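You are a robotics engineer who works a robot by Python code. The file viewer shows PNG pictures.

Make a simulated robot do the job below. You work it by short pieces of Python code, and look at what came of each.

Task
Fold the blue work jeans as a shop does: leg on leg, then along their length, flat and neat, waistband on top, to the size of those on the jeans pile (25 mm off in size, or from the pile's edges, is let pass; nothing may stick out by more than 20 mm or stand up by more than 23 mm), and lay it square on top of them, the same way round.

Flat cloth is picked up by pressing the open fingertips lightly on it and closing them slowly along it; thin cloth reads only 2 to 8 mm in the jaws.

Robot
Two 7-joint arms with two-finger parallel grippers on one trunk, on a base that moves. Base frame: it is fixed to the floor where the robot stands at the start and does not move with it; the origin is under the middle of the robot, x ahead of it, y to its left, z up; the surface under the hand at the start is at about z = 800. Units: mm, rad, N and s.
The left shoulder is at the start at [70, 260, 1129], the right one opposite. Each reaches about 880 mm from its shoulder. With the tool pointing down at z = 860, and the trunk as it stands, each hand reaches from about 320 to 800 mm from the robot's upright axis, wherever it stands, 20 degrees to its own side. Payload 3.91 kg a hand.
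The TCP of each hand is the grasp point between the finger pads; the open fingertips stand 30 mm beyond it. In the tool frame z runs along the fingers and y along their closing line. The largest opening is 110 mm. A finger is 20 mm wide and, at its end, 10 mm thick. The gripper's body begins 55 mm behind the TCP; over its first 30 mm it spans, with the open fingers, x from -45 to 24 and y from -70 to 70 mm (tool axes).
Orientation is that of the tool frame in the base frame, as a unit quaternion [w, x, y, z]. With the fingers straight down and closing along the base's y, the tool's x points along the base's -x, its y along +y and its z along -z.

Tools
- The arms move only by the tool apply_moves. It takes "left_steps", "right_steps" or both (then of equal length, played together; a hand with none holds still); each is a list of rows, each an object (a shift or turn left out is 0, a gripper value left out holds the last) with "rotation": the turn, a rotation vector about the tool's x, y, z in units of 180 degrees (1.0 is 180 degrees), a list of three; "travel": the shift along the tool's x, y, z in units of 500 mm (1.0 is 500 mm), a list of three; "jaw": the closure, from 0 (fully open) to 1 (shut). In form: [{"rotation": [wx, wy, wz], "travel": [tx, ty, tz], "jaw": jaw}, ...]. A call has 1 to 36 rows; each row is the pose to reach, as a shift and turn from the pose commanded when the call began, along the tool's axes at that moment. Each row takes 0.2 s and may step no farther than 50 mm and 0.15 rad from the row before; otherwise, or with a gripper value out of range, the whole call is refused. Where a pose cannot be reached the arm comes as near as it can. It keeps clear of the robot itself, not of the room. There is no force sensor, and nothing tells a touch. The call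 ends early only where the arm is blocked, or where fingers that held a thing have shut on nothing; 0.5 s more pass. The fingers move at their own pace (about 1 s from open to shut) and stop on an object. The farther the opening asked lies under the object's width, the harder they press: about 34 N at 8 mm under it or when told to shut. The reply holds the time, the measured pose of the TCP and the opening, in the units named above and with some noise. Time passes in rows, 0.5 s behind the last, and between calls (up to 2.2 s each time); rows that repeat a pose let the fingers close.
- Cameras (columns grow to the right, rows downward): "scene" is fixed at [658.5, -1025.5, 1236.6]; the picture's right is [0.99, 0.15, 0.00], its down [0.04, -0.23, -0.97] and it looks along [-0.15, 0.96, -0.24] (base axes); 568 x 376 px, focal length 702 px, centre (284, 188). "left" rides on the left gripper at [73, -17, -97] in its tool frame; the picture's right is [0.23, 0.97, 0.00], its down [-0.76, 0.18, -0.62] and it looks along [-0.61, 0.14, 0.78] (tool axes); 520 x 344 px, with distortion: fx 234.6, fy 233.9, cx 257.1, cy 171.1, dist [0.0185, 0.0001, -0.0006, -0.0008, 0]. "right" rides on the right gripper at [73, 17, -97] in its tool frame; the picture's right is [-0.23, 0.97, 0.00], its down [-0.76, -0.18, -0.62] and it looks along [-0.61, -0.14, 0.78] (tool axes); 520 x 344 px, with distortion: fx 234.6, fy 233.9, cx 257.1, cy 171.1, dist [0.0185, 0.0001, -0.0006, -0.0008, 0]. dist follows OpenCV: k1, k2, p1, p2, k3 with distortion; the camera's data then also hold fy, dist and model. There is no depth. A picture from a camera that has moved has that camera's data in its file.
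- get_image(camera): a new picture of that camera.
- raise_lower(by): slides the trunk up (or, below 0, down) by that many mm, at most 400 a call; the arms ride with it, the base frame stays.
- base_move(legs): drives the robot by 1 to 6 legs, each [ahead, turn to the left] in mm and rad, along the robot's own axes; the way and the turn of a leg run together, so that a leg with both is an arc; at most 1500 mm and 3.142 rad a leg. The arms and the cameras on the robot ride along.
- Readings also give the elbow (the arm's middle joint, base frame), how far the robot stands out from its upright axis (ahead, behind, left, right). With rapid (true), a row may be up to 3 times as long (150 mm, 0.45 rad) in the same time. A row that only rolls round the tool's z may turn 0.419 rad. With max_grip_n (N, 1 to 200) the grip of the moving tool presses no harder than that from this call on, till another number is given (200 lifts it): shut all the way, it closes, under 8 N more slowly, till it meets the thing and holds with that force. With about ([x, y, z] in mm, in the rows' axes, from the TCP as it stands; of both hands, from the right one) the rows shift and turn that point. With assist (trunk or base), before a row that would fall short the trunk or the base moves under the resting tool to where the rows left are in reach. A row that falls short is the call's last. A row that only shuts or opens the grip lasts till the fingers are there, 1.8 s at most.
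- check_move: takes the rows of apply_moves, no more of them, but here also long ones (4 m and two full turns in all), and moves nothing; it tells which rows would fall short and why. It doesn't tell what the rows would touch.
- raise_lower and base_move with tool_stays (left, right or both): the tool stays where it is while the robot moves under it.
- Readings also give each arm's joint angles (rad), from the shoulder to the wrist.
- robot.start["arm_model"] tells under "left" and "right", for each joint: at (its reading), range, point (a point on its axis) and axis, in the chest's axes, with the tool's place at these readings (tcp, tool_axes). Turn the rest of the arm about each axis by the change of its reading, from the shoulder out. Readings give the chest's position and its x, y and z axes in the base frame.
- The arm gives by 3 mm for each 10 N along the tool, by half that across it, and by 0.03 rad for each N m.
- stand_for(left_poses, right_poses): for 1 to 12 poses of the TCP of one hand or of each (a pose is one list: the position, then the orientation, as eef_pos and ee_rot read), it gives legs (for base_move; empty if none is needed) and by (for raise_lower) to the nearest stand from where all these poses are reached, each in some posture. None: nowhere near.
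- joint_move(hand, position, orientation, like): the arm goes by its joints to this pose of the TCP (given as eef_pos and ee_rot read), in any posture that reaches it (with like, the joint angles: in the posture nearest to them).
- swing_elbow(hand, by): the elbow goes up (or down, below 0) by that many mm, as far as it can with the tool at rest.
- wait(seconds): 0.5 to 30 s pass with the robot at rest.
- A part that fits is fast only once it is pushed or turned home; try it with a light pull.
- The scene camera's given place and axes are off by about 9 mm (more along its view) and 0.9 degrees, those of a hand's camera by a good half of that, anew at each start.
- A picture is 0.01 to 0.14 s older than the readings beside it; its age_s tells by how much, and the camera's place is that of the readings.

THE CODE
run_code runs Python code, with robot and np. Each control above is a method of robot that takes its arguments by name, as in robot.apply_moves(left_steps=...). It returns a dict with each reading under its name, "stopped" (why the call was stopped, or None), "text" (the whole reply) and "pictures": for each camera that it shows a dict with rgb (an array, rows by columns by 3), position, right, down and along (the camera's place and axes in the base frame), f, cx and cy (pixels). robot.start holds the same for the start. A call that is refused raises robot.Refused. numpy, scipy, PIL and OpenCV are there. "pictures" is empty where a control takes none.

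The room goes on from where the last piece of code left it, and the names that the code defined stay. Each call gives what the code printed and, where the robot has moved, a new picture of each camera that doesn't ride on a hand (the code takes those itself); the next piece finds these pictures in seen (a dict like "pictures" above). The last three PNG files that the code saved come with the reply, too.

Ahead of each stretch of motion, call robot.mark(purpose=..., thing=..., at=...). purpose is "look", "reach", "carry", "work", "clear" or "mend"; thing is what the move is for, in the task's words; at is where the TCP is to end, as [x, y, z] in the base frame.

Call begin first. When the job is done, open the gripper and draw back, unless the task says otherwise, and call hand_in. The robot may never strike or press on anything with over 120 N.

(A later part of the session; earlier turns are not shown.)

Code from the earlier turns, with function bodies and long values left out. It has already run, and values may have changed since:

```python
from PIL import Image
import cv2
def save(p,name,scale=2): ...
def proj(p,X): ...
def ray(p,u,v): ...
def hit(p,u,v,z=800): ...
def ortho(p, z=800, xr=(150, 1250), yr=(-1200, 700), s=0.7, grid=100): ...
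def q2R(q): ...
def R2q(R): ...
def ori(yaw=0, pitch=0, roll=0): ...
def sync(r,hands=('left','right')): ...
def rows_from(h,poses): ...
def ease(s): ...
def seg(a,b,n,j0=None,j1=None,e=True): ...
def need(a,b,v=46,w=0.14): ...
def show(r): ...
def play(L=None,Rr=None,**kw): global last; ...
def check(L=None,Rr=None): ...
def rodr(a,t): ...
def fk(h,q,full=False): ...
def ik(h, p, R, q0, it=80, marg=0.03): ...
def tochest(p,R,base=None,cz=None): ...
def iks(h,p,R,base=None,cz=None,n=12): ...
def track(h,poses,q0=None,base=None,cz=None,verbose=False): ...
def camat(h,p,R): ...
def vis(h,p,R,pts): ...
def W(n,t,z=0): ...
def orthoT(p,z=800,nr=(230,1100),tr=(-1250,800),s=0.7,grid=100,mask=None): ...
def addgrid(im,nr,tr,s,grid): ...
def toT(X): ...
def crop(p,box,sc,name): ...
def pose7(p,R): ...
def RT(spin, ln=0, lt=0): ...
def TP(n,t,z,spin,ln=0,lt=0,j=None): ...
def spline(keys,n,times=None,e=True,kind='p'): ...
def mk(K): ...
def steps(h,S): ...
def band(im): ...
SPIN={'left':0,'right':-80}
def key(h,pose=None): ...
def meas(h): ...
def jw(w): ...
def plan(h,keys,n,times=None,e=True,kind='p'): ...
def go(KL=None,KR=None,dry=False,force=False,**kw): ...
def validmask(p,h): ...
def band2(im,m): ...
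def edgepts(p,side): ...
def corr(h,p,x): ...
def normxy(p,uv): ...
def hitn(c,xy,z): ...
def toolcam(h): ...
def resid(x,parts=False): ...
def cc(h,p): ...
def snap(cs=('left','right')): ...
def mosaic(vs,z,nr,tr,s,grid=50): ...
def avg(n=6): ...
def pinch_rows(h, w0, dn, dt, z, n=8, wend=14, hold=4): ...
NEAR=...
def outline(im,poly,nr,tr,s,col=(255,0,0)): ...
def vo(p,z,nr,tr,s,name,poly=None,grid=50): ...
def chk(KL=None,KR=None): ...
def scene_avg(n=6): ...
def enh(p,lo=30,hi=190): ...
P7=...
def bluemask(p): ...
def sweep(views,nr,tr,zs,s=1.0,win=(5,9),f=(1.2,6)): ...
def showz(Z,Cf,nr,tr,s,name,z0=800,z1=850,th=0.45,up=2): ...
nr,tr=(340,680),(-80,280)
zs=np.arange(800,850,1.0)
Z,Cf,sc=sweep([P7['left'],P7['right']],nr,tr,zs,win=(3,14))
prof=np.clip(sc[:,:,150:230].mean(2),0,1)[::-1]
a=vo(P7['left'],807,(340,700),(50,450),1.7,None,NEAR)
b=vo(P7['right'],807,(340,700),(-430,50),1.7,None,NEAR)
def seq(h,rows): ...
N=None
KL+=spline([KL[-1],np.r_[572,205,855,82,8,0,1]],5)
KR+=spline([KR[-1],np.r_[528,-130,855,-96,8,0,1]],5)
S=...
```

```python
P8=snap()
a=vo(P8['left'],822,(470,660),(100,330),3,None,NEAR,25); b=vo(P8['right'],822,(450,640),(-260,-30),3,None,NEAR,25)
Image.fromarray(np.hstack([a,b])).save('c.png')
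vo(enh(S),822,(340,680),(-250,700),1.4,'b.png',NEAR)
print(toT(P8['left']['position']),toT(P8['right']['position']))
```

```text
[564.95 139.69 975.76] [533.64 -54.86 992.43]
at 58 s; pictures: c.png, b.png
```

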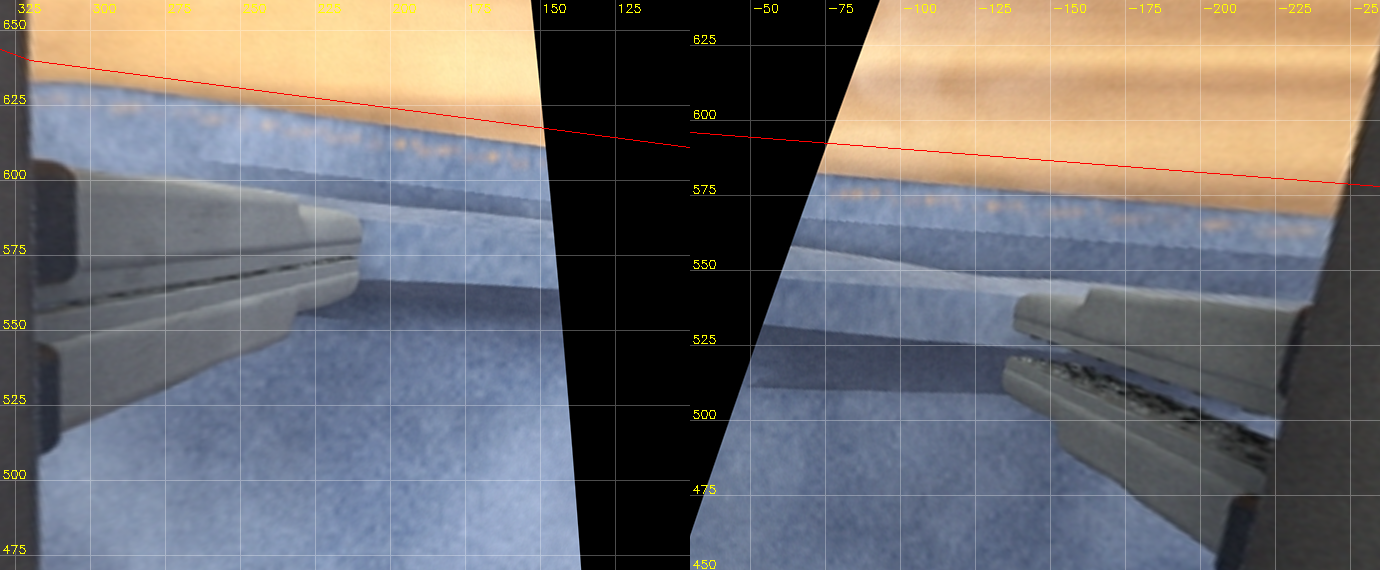

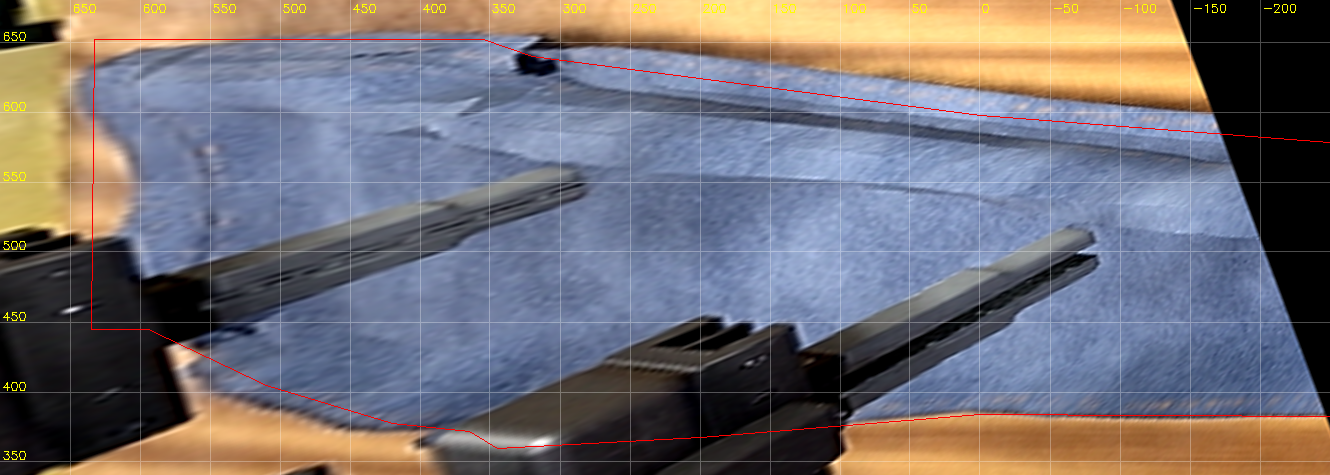

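```python
KL=seq('left',[(574,205,853,82,4,0,jw(25)),(575,N,848,N,1,N,jw(46)),(575,N,838,N,0,N),(575,N,824),(575,N,814),(574,N,811.5,N,N,N,jw(37)),(573,N,810,N,N,N,jw(28)),(572,N,809.5,N,N,N,jw(19)),(N,N,N,N,N,N,1),()])
KR=seq('right',[(529,-130,853,-96,4,0,jw(25)),(530,N,848,N,1,N,jw(46)),(530,N,838,N,0,N),(530,N,824),(530,N,814),(529,N,811.5,N,N,N,jw(37)),(528,N,810,N,N,N,jw(28)),(527,N,809.5,N,N,N,jw(19)),(N,N,N,N,N,N,1),()])
if go(KL,KR,max_grip_n=200):
    P8=snap(); save(P8['left'],'left.png'); save(P8['right'],'right.png'); S=scene_avg(); crop(enh(S),(110,180,470,376),4,'a.png')
```

```text
left max step [14.    0.07]
right max step [14.    0.07]
t 64.8 stopped None base [128.8, -16.4, -0.222] chest z 1222.2
  left [602.9, 77.1, 839.7] [-0.001, -0.569, 0.822, 0.0] w 3.1 q [1.637, 0.424, -2.152, 1.976, -1.031, -0.152, -1.787] el [631.0, 275.0, 1229.0]
  right [486.8, -240.1, 839.9] [0.001, 0.812, 0.584, -0.001] w 7.9 q [1.641, 0.264, -2.171, 2.08, -1.023, -0.209, -1.302] el [487.0, -438.0, 1231.0]
   left tip [572.24 204.72 809.7   81.78  -0.08  -0.08] cmd [572.  205.  809.5  82.   -0.    0.    1. ]
   right tip [ 527.01 -130.05  809.9   -96.15    0.01   -0.16] cmd [ 527.  -130.   809.5  -96.    -0.     0.     1. ]
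at 65 s; pictures: scene, left.png, right.png, a.png
```

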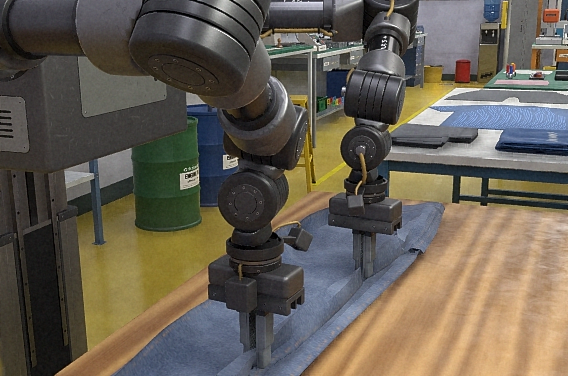

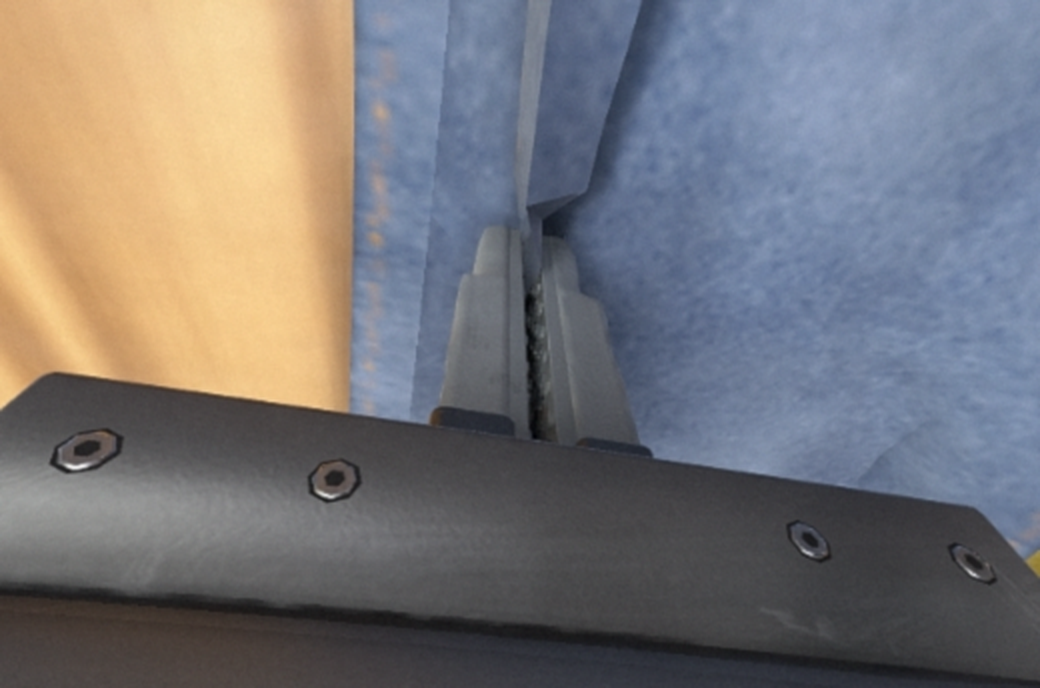

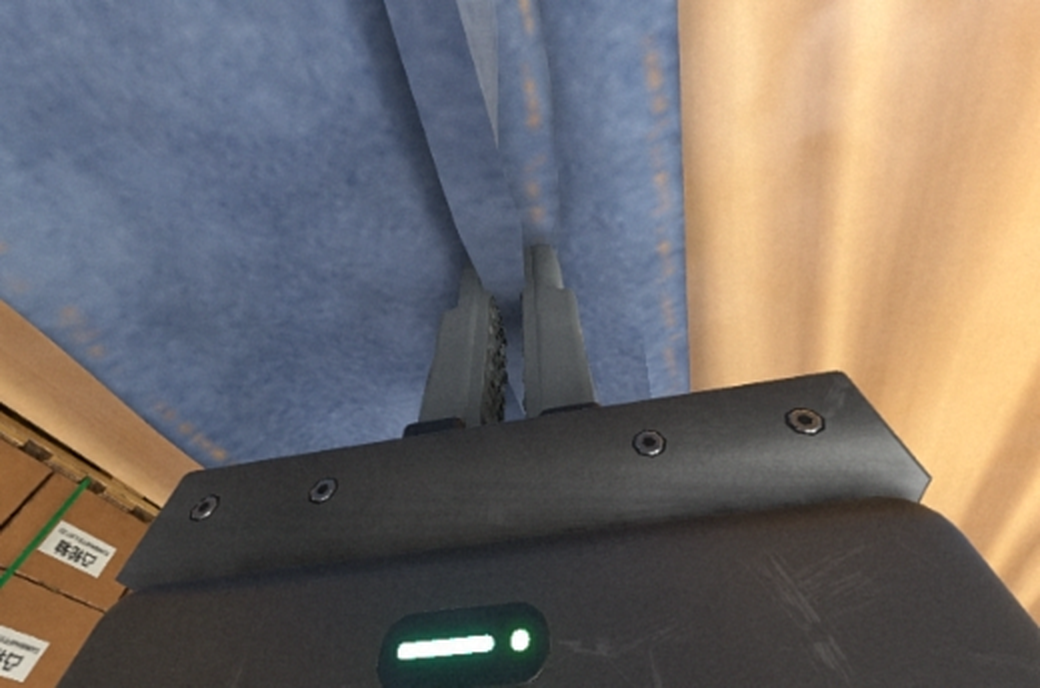

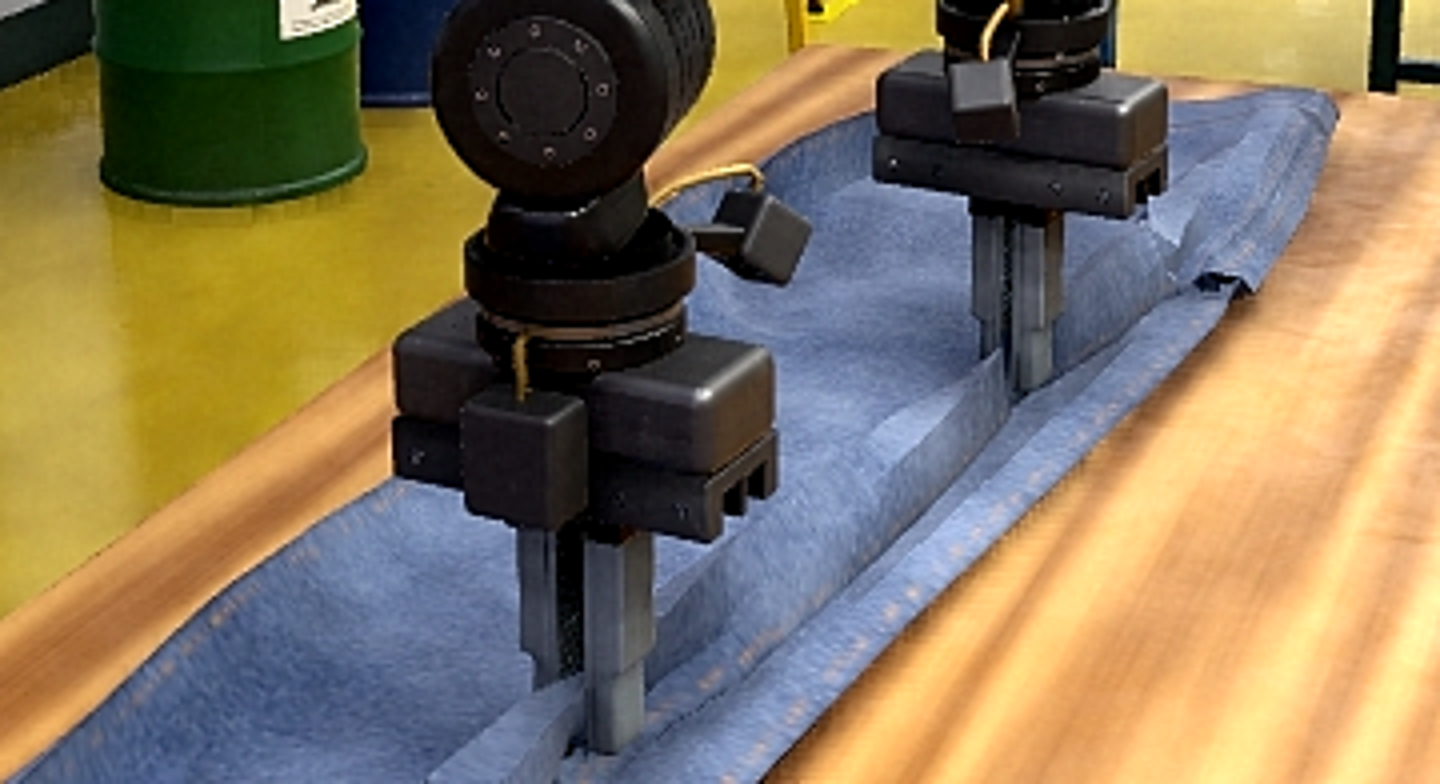

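```python
KL=plan('left',[(570,205,848,82,25,0)],6); KR=plan('right',[(525,-130,845,-96,20,0)],6)
if go(KL,KR):
    P8=snap(); save(P8['left'],'left.png'); save(P8['right'],'right.png'); S=scene_avg(); crop(enh(S),(110,180,470,376),4,'a.png')
```

```text
left max step [8.28 0.09]
right max step [7.65 0.07]
t 67.0 stopped None base [128.8, -16.4, -0.222] chest z 1218.9
  left [588.6, 80.5, 874.9] [0.148, -0.556, 0.802, -0.158] w 3.1 q [1.702, 0.316, -2.248, 2.34, -1.185, -0.735, -1.299] el [633.0, 235.0, 1248.0]
  right [474.4, -237.6, 873.6] [0.129, 0.799, 0.577, 0.114] w 7.6 q [1.716, 0.093, -2.238, 2.375, -1.211, -0.627, -0.806] el [506.0, -377.0, 1255.0]
   left tip [570.27 205.07 847.71  81.86  25.02   0.11] cmd [570. 205. 848.  82.  25.  -0.   1.]
   right tip [ 524.52 -130.24  845.38  -95.93   19.82   -0.1 ] cmd [ 525. -130.  845.  -96.   20.    0.    1.]
at 67 s; pictures: scene, left.png, right.png, a.png
```

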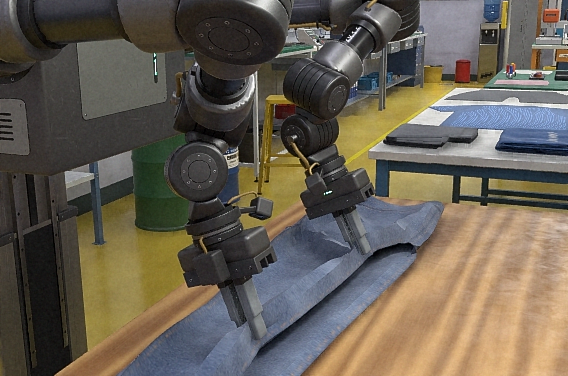

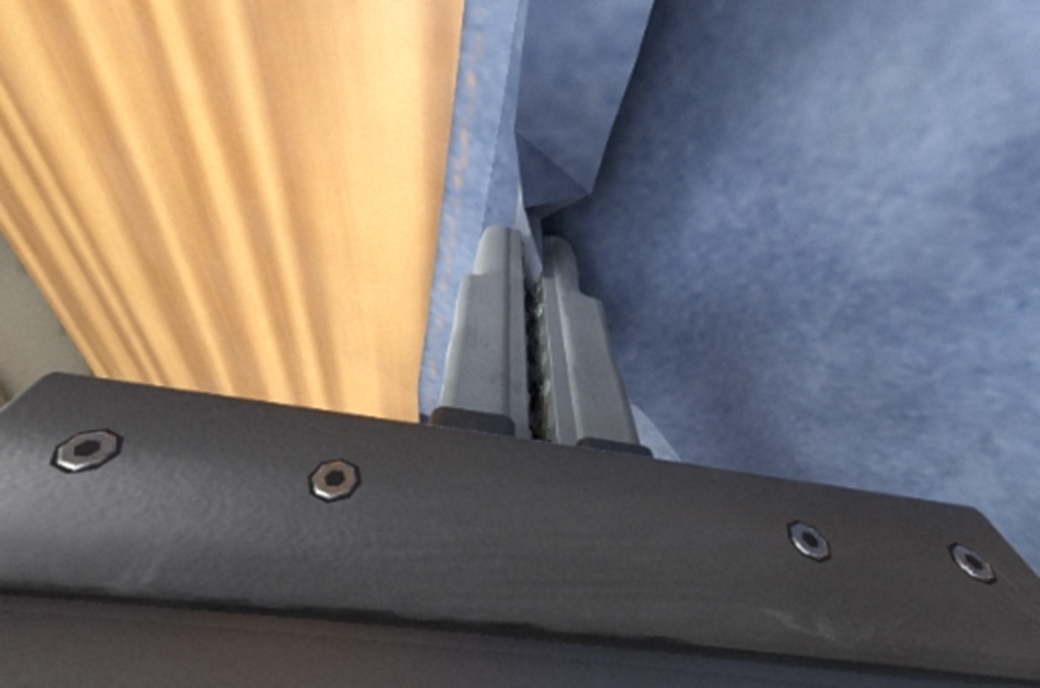

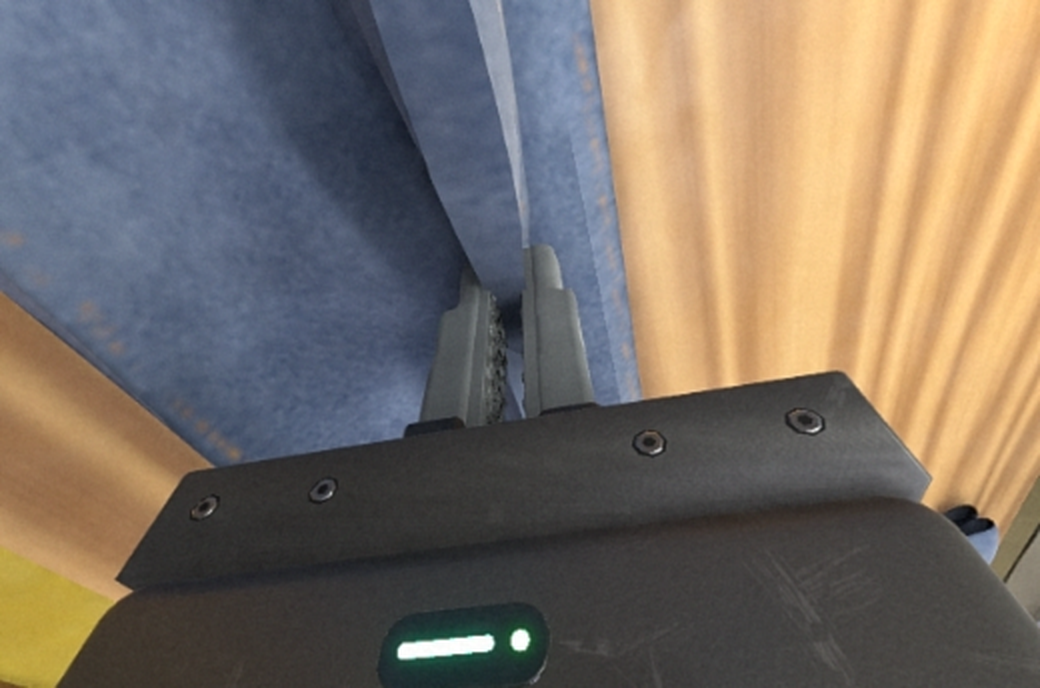

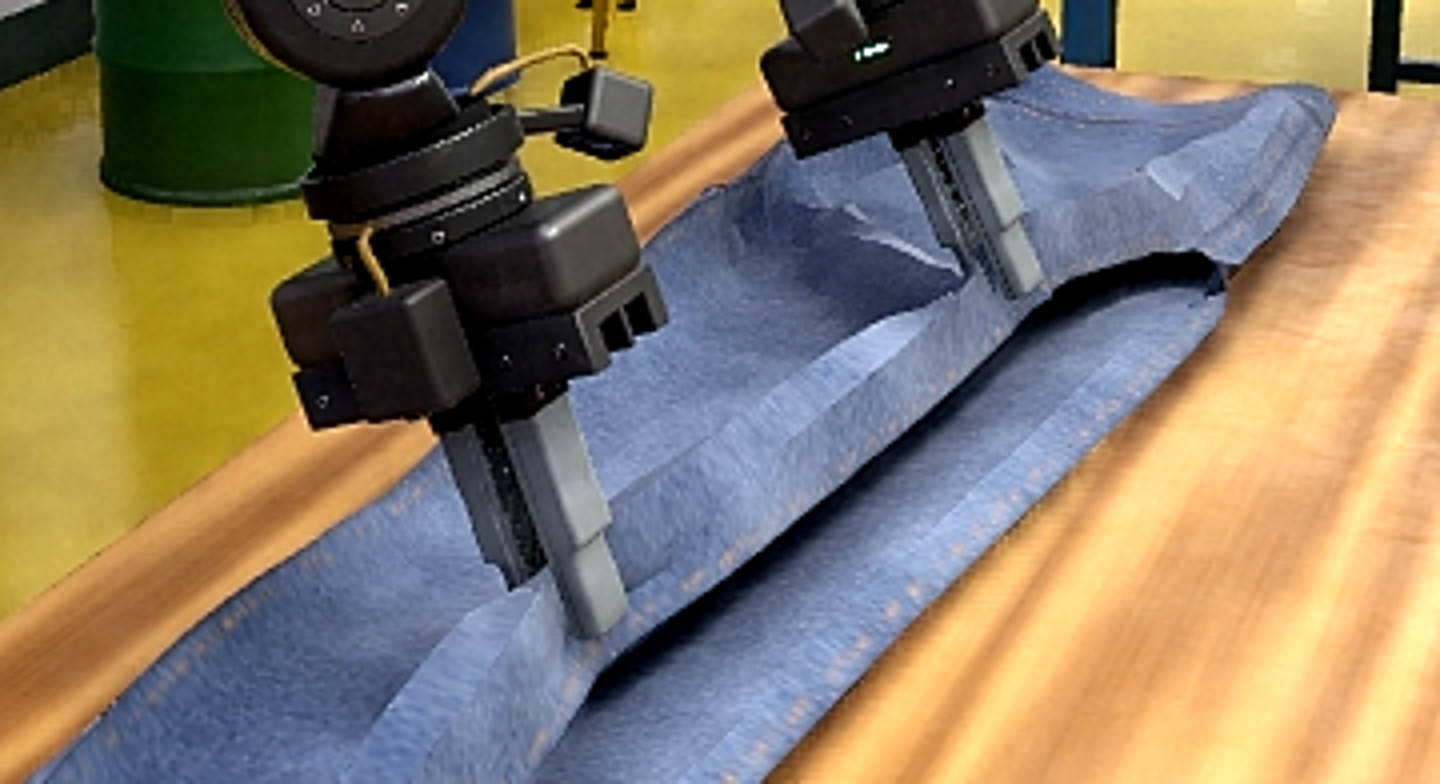

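```python
KL=plan('left',[(578,205,814,82,25,0)],4); KR=plan('right',[(532,-130,813,-96,20,0)],4)
for i in range(1,8):
    w=6+i*7
    KL.append(np.array([578+3.5*i,205,813-5*min(i,3)/3,82,25*max(0,1-i/4),0,jw(w)]))
    KR.append(np.array([532+3.5*i,-130,812-4*min(i,3)/3,-96,20*max(0,1-i/4),0,jw(w+3)]))
KL+=[KL[-1]]; KR+=[KR[-1]]
KL+=spline([KL[-1],KL[-1]+[0,0,70,0,0,0,0]],4); KR+=spline([KR[-1],KR[-1]+[0,0,70,0,0,0,0]],4)
if go(KL,KR):
    P8=snap(); save(P8['left'],'left.png'); save(P8['right'],'right.png'); S=scene_avg(); crop(enh(S),(110,180,470,376),4,'a.png')
```

```text
left max step [21.44  0.11]
right max step [21.44  0.09]
t 71.3 stopped None base [128.8, -16.4, -0.222] chest z 1227.4
  left [632.7, 70.8, 907.9] [-0.001, -0.57, 0.822, 0.0] w 54.5 q [1.758, 0.443, -2.079, 1.957, -1.112, 0.002, -1.806] el [626.0, 282.0, 1278.0]
  right [515.0, -246.0, 908.4] [0.001, 0.81, 0.586, 0.002] w 58.0 q [1.768, 0.305, -2.08, 2.084, -1.086, -0.051, -1.328] el [476.0, -449.0, 1285.0]
   left tip [602.7  204.97 877.9   81.88  -0.08  -0.08] cmd [602.5 205.  878.   82.   -0.    0.    0.5]
   right tip [ 555.94 -129.62  878.4   -95.83    0.24    0.09] cmd [ 556.5  -130.    878.    -96.     -0.      0.      0.47]
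at 71 s; pictures: scene, left.png, right.png, a.png
```

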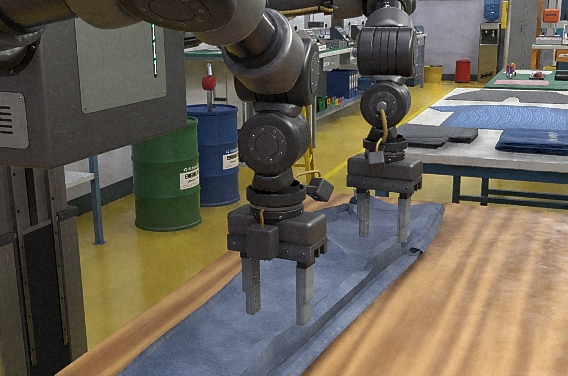

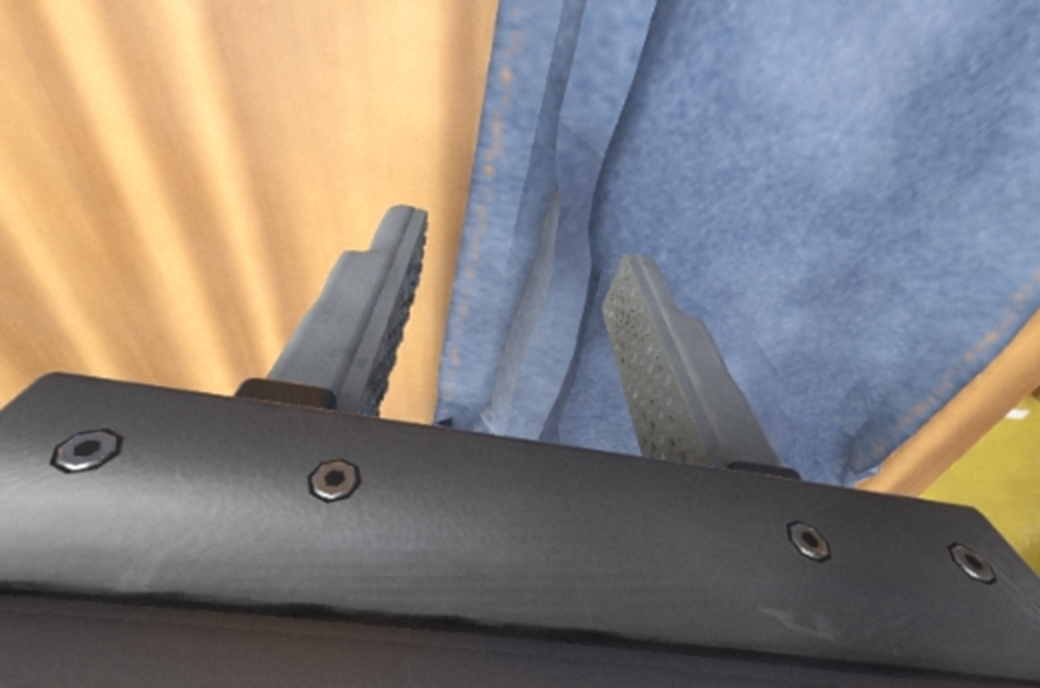

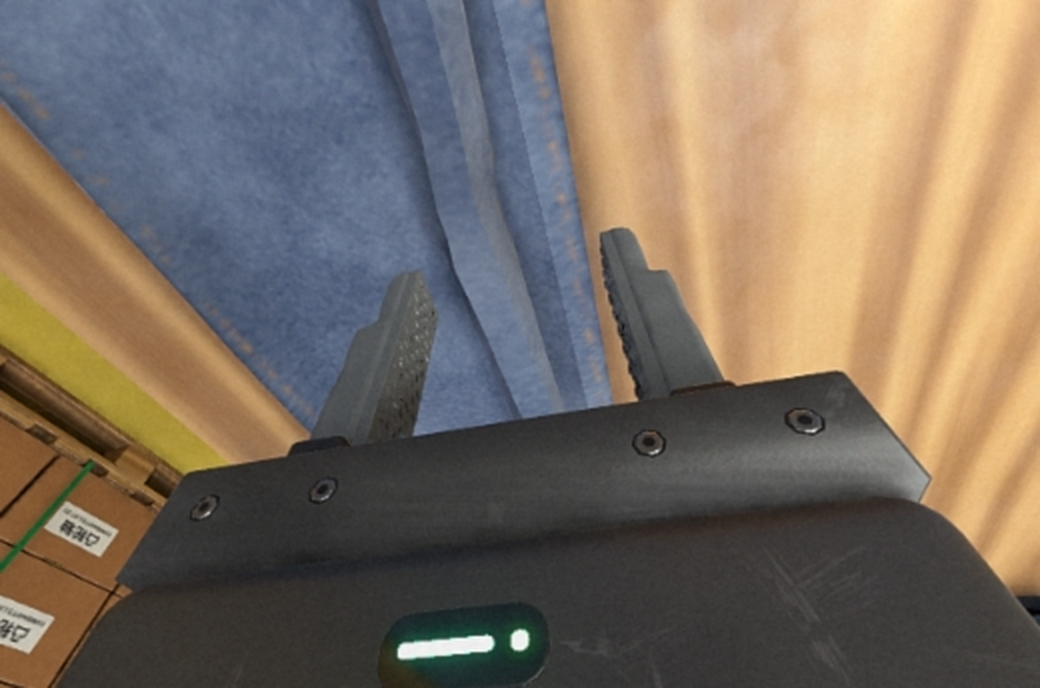

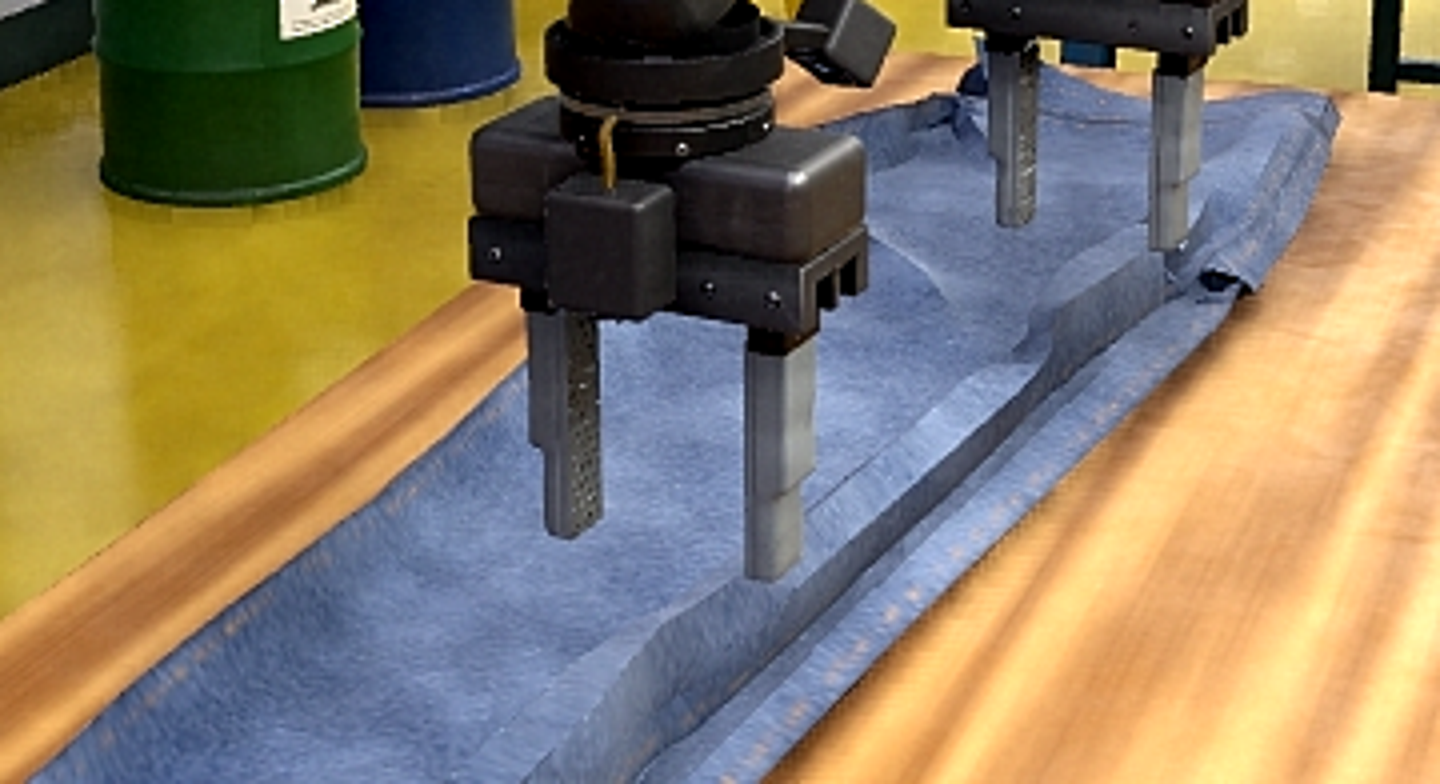

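```python
a=vo(enh(P8['left'],30,220),812,(470,660),(120,350),3,None,NEAR,25); b=vo(enh(P8['right'],30,220),812,(450,640),(-290,-60),3,None,NEAR,25)
Image.fromarray(np.hstack([a,b])).save('c.png')
vo(enh(S),806,(340,680),(-250,700),1.4,'b.png',NEAR)
crop(enh(S,30,170),(230,220,440,376),6,'a.png')
```

```text
at 71 s; pictures: c.png, b.png, a.png
```

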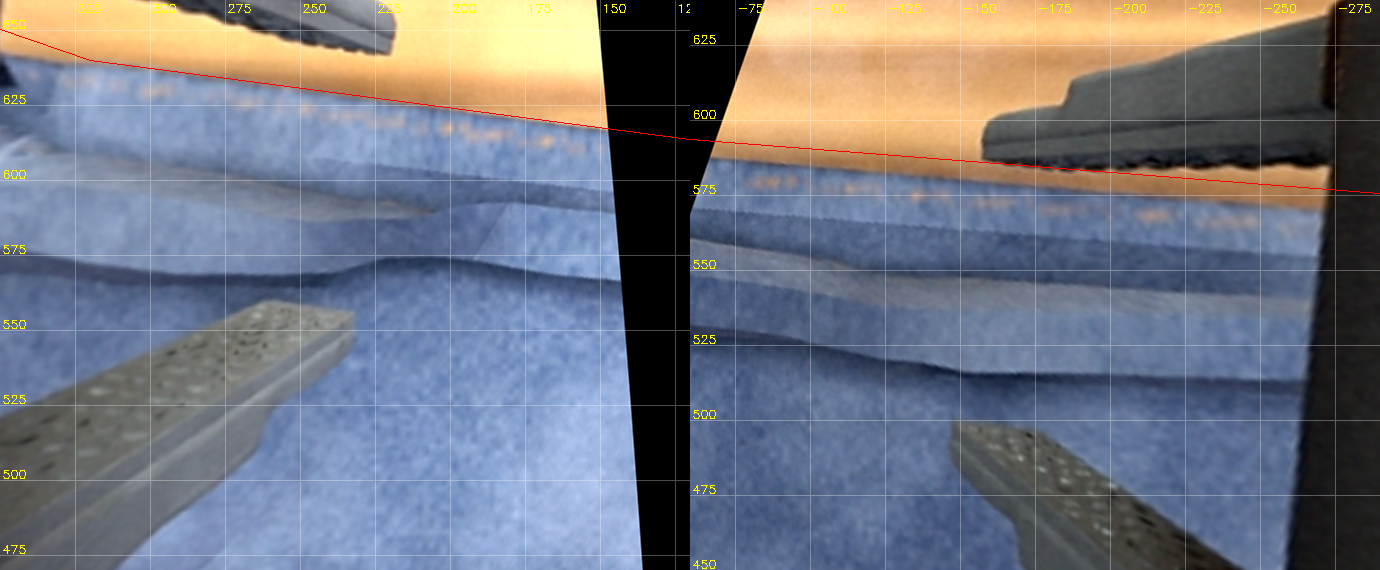

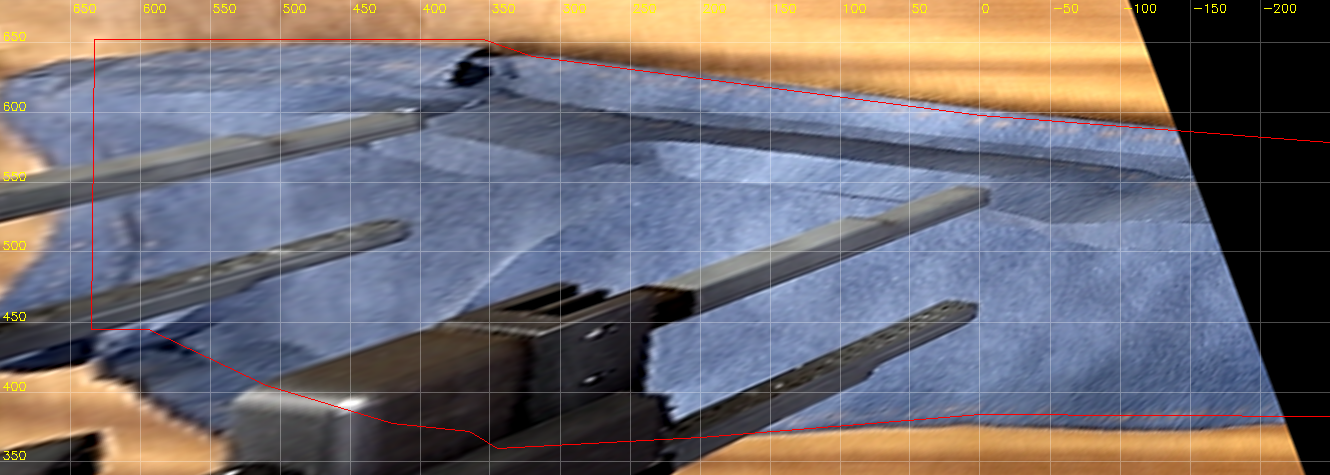

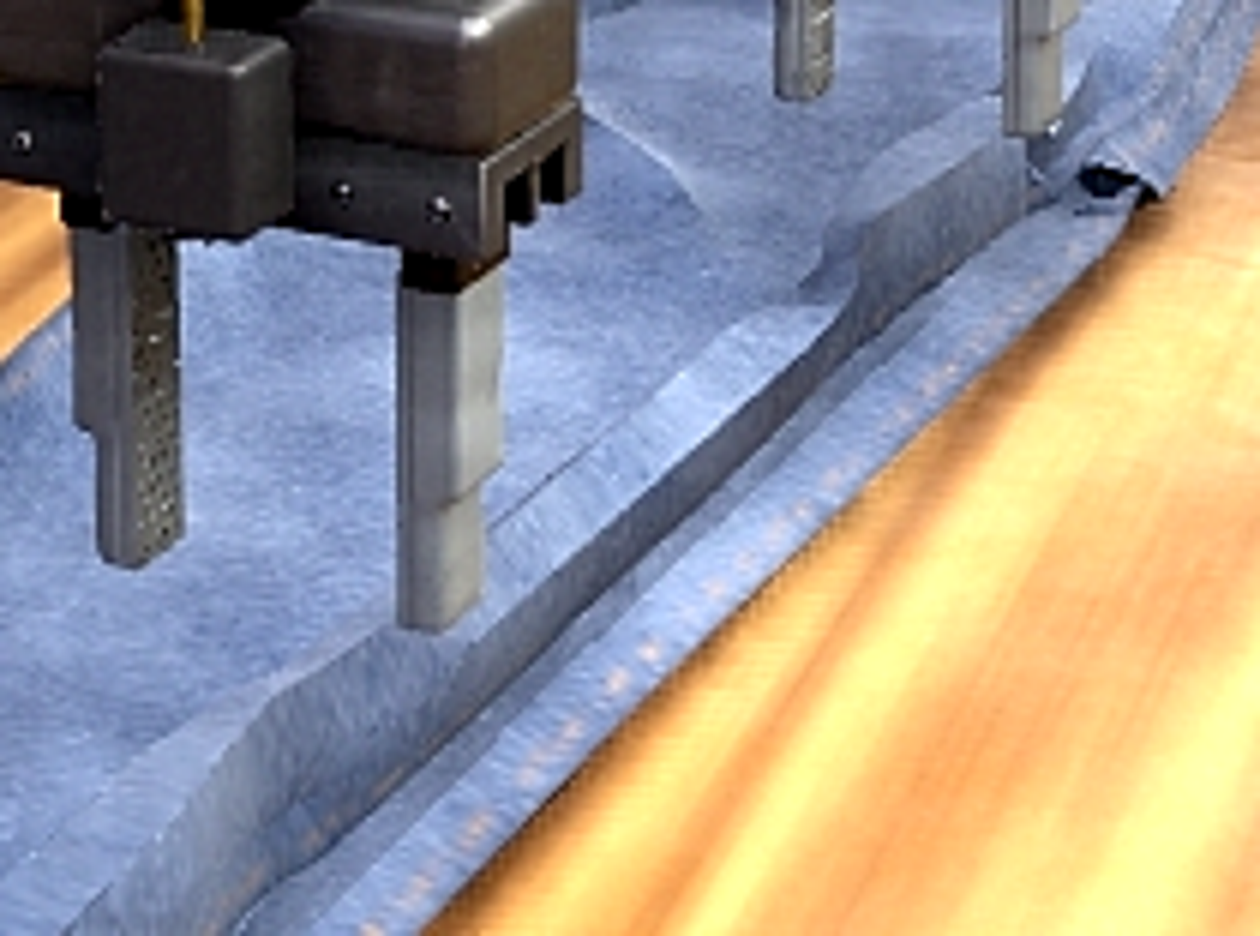

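```python
def stroke(n0,t,spin):
    P_=[(n0-5,824),(n0-10,818),(n0-16,813),(n0-21,809.5),(n0-21,808.5),(n0-15,807.5),(n0-7,806.5),(n0+1,805.7),(n0+7,805.5),(n0+10,805.5)]
    return [np.array([n,t,z,spin,0,0,0]) for n,z in P_]
KL=plan('left',[(595,205,862,160,0,0,0),(590,205,834,172.4,0,0,0)],15,times=[0,3,4.2])+stroke(594,205,172.4)
KR=plan('right',[(560,-48,862,-175,0,0,0),(559,-35,834,-187.6,0,0,0)],15,times=[0,3,4.2])+stroke(563,-35,-187.6)
if go(KL,KR):
    P8=snap(); save(P8['left'],'left.png'); save(P8['right'],'right.png'); S=scene_avg(); crop(enh(S),(110,180,470,376),4,'a.png')
```

```text
left max step [10.05  0.17]
right max step [10.17  0.17]
Traceback (most recent call last):
  File "code47", line 7, in <module>
    if go(KL,KR):
       ~~^^^^^^^
  File "code16", line 25, in go
    play(SL,SR,**kw)
    ~~~~^^^^^^^^^^^^
  File "code3", line 41, in play
    r=robot.apply_moves(**a,**kw); last=r
Refused: row 4 steps farther than a row can; nothing moved
at 71 s; pictures: scene
```

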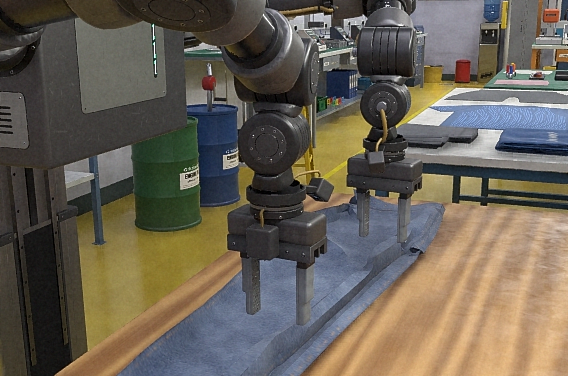

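```python
def plan2(L=None,Rr=None,tl=None,tr=None,vmax=45,nmin=3,**kw):
    for n in range(nmin,37):
        KL=plan('left',L,n,tl,**kw) if L else None; KR=plan('right',Rr,n,tr,**kw) if Rr else None
        if all(steps(h,mk(K))[0]<=vmax and steps(h,mk(K))[1]<=0.146 for h,K in (('left',KL),('right',KR)) if K): return KL,KR
    raise ValueError('too long')
SPIN.update(left=82,right=-96)
KL,KR=plan2([(595,205,862,155,0,0,0),(590,205,834,172.4,0,0,0)],[(560,-48,862,-170,0,0,0),(559,-35,834,-187.6,0,0,0)],[0,3,4.2],[0,3,4.2])
KL+=stroke(594,205,172.4); KR+=stroke(563,-35,-187.6)
if go(KL,KR):
    P8=snap(); save(P8['left'],'left.png'); save(P8['right'],'right.png'); S=scene_avg(); crop(enh(S),(110,180,470,376),4,'a.png')
```

```text
left max step [10.05  0.14]
right max step [10.05  0.14]
t 77.0 stopped None base [128.8, -16.4, -0.222] chest z 1229.2
  left [633.9, 70.3, 835.6] [0.001, 0.985, -0.175, -0.002] w 107.5 q [1.536, 0.447, -2.011, 1.819, -1.134, -0.134, -0.349] el [629.0, 281.0, 1203.0]
  right [550.6, -156.6, 836.7] [0.0, 0.985, -0.173, -0.001] w 107.8 q [1.52, 0.073, -1.984, 1.735, -1.166, -0.113, 0.202] el [509.0, -366.0, 1198.0]
   left tip [603.9  204.72 805.6  172.25  -0.22  -0.12] cmd [604.  205.  805.5 172.4  -0.    0.    0. ]
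   right tip [ 571.32  -34.72  806.7  -187.52   -0.11   -0.  ] cmd [ 573.   -35.   805.5 -187.6   -0.     0.     0. ]
at 77 s; pictures: scene, left.png, right.png, a.png
```

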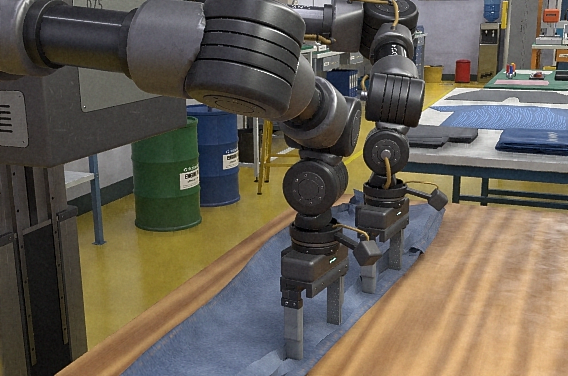

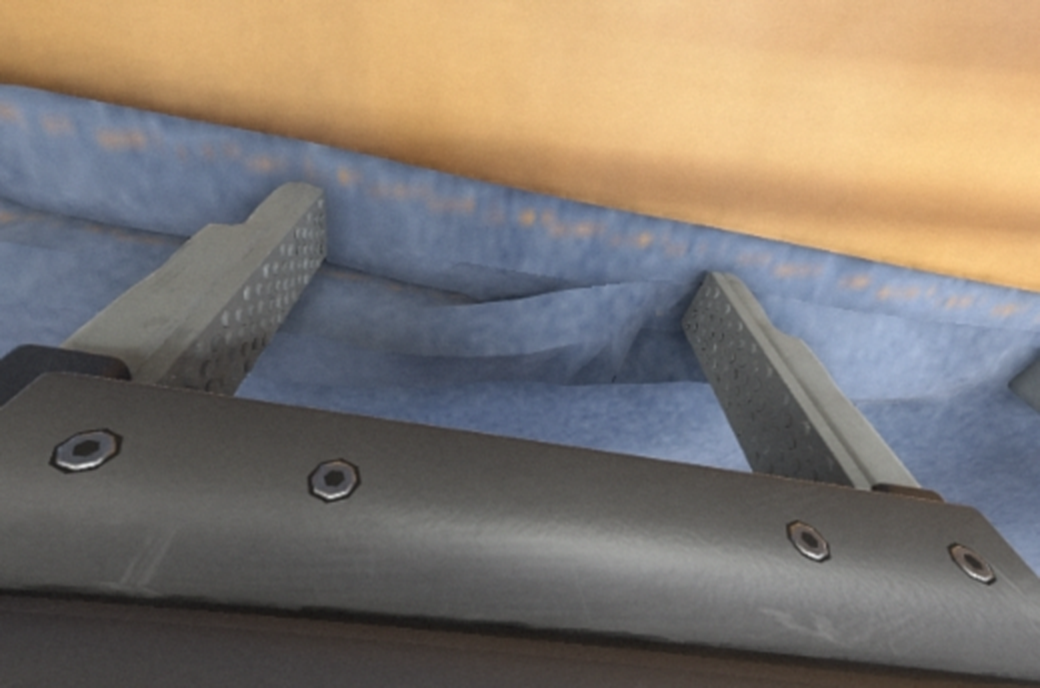

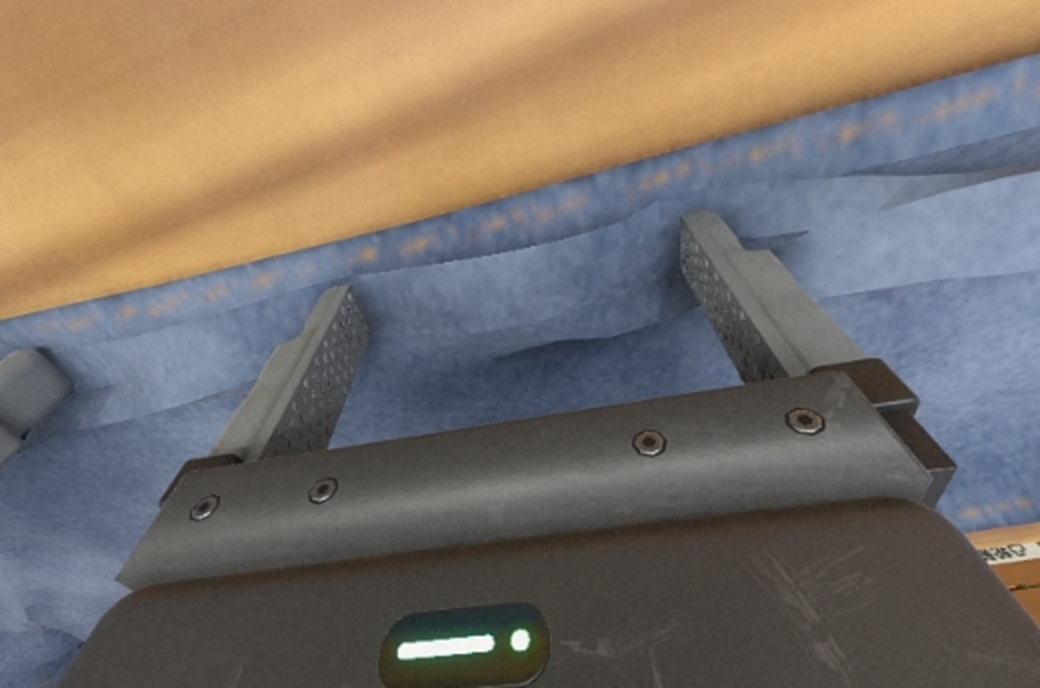

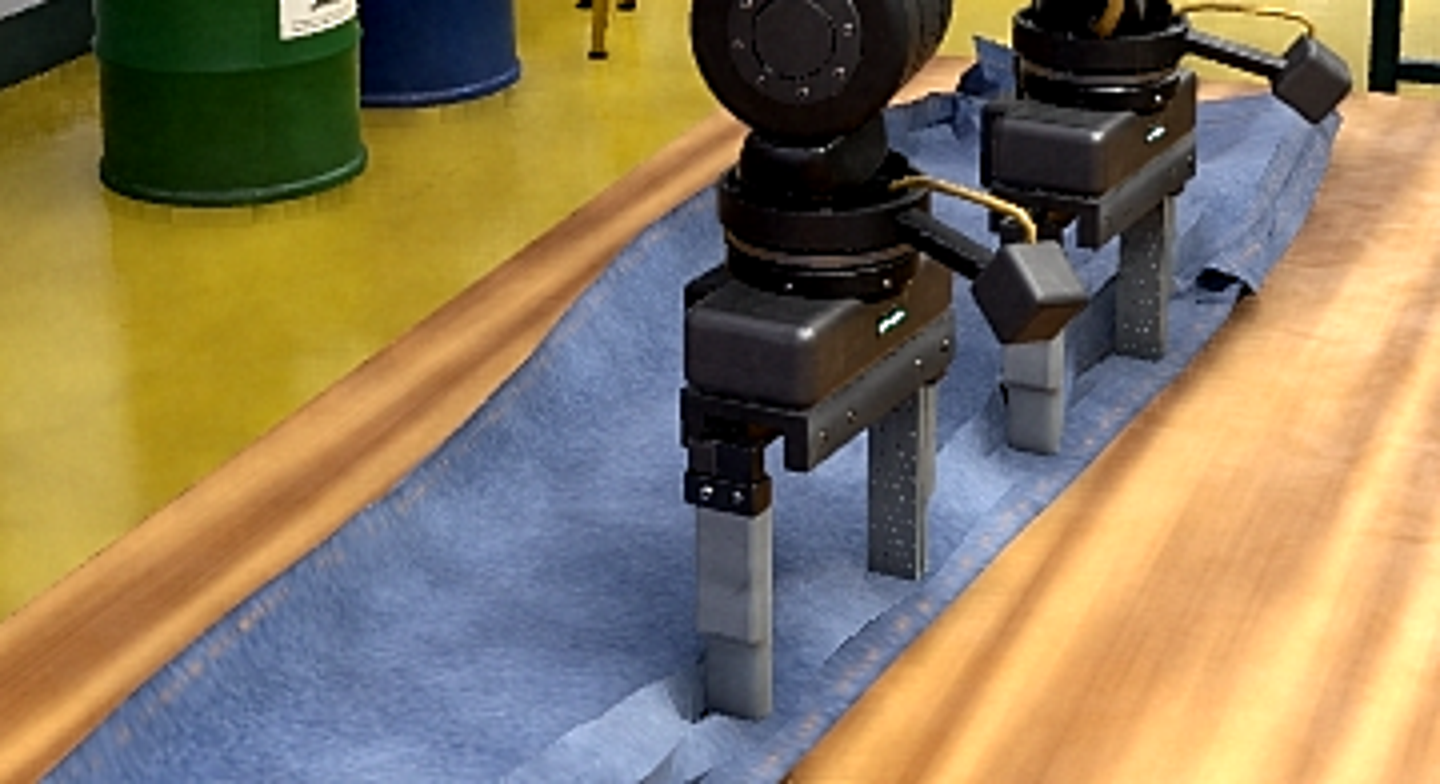

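```python
KL,KR=plan2([(604,205,840),(598,250,890,172)],[(573,-40,845),(552,-170,895,-186),(545,-270,890,-184)],[0,1,2.5],[0,1,2.5,4],vmax=40)
if go(KL,KR):
    P9=snap(); save(P9['left'],'left.png'); save(P9['right'],'right.png'); S=scene_avg(); crop(enh(S),(110,180,470,376),4,'a.png')
```

```text
left max step [8.95 0.  ]
right max step [38.47  0.01]
t 80.7 stopped None base [128.8, -16.4, -0.222] chest z 1228.3
  left [637.8, 115.4, 919.9] [0.0, 0.984, -0.179, -0.002] w 107.5 q [1.707, 0.597, -1.951, 1.995, -1.246, -0.016, -0.335] el [616.0, 336.0, 1262.0]
  right [473.4, -380.2, 920.6] [-0.002, 0.99, -0.142, -0.001] w 107.8 q [1.752, 0.74, -2.023, 2.203, -1.223, -0.08, -0.091] el [376.0, -577.0, 1269.0]
   left tip [598.02 249.66 889.9  171.78  -0.23  -0.01] cmd [598. 250. 890. 172.  -0.   0.   0.]
   right tip [ 543.93 -269.56  890.6  -183.93   -0.13    0.22] cmd [ 545. -270.  890. -184.   -0.    0.    0.]
at 81 s; pictures: scene, left.png, right.png, a.png
```

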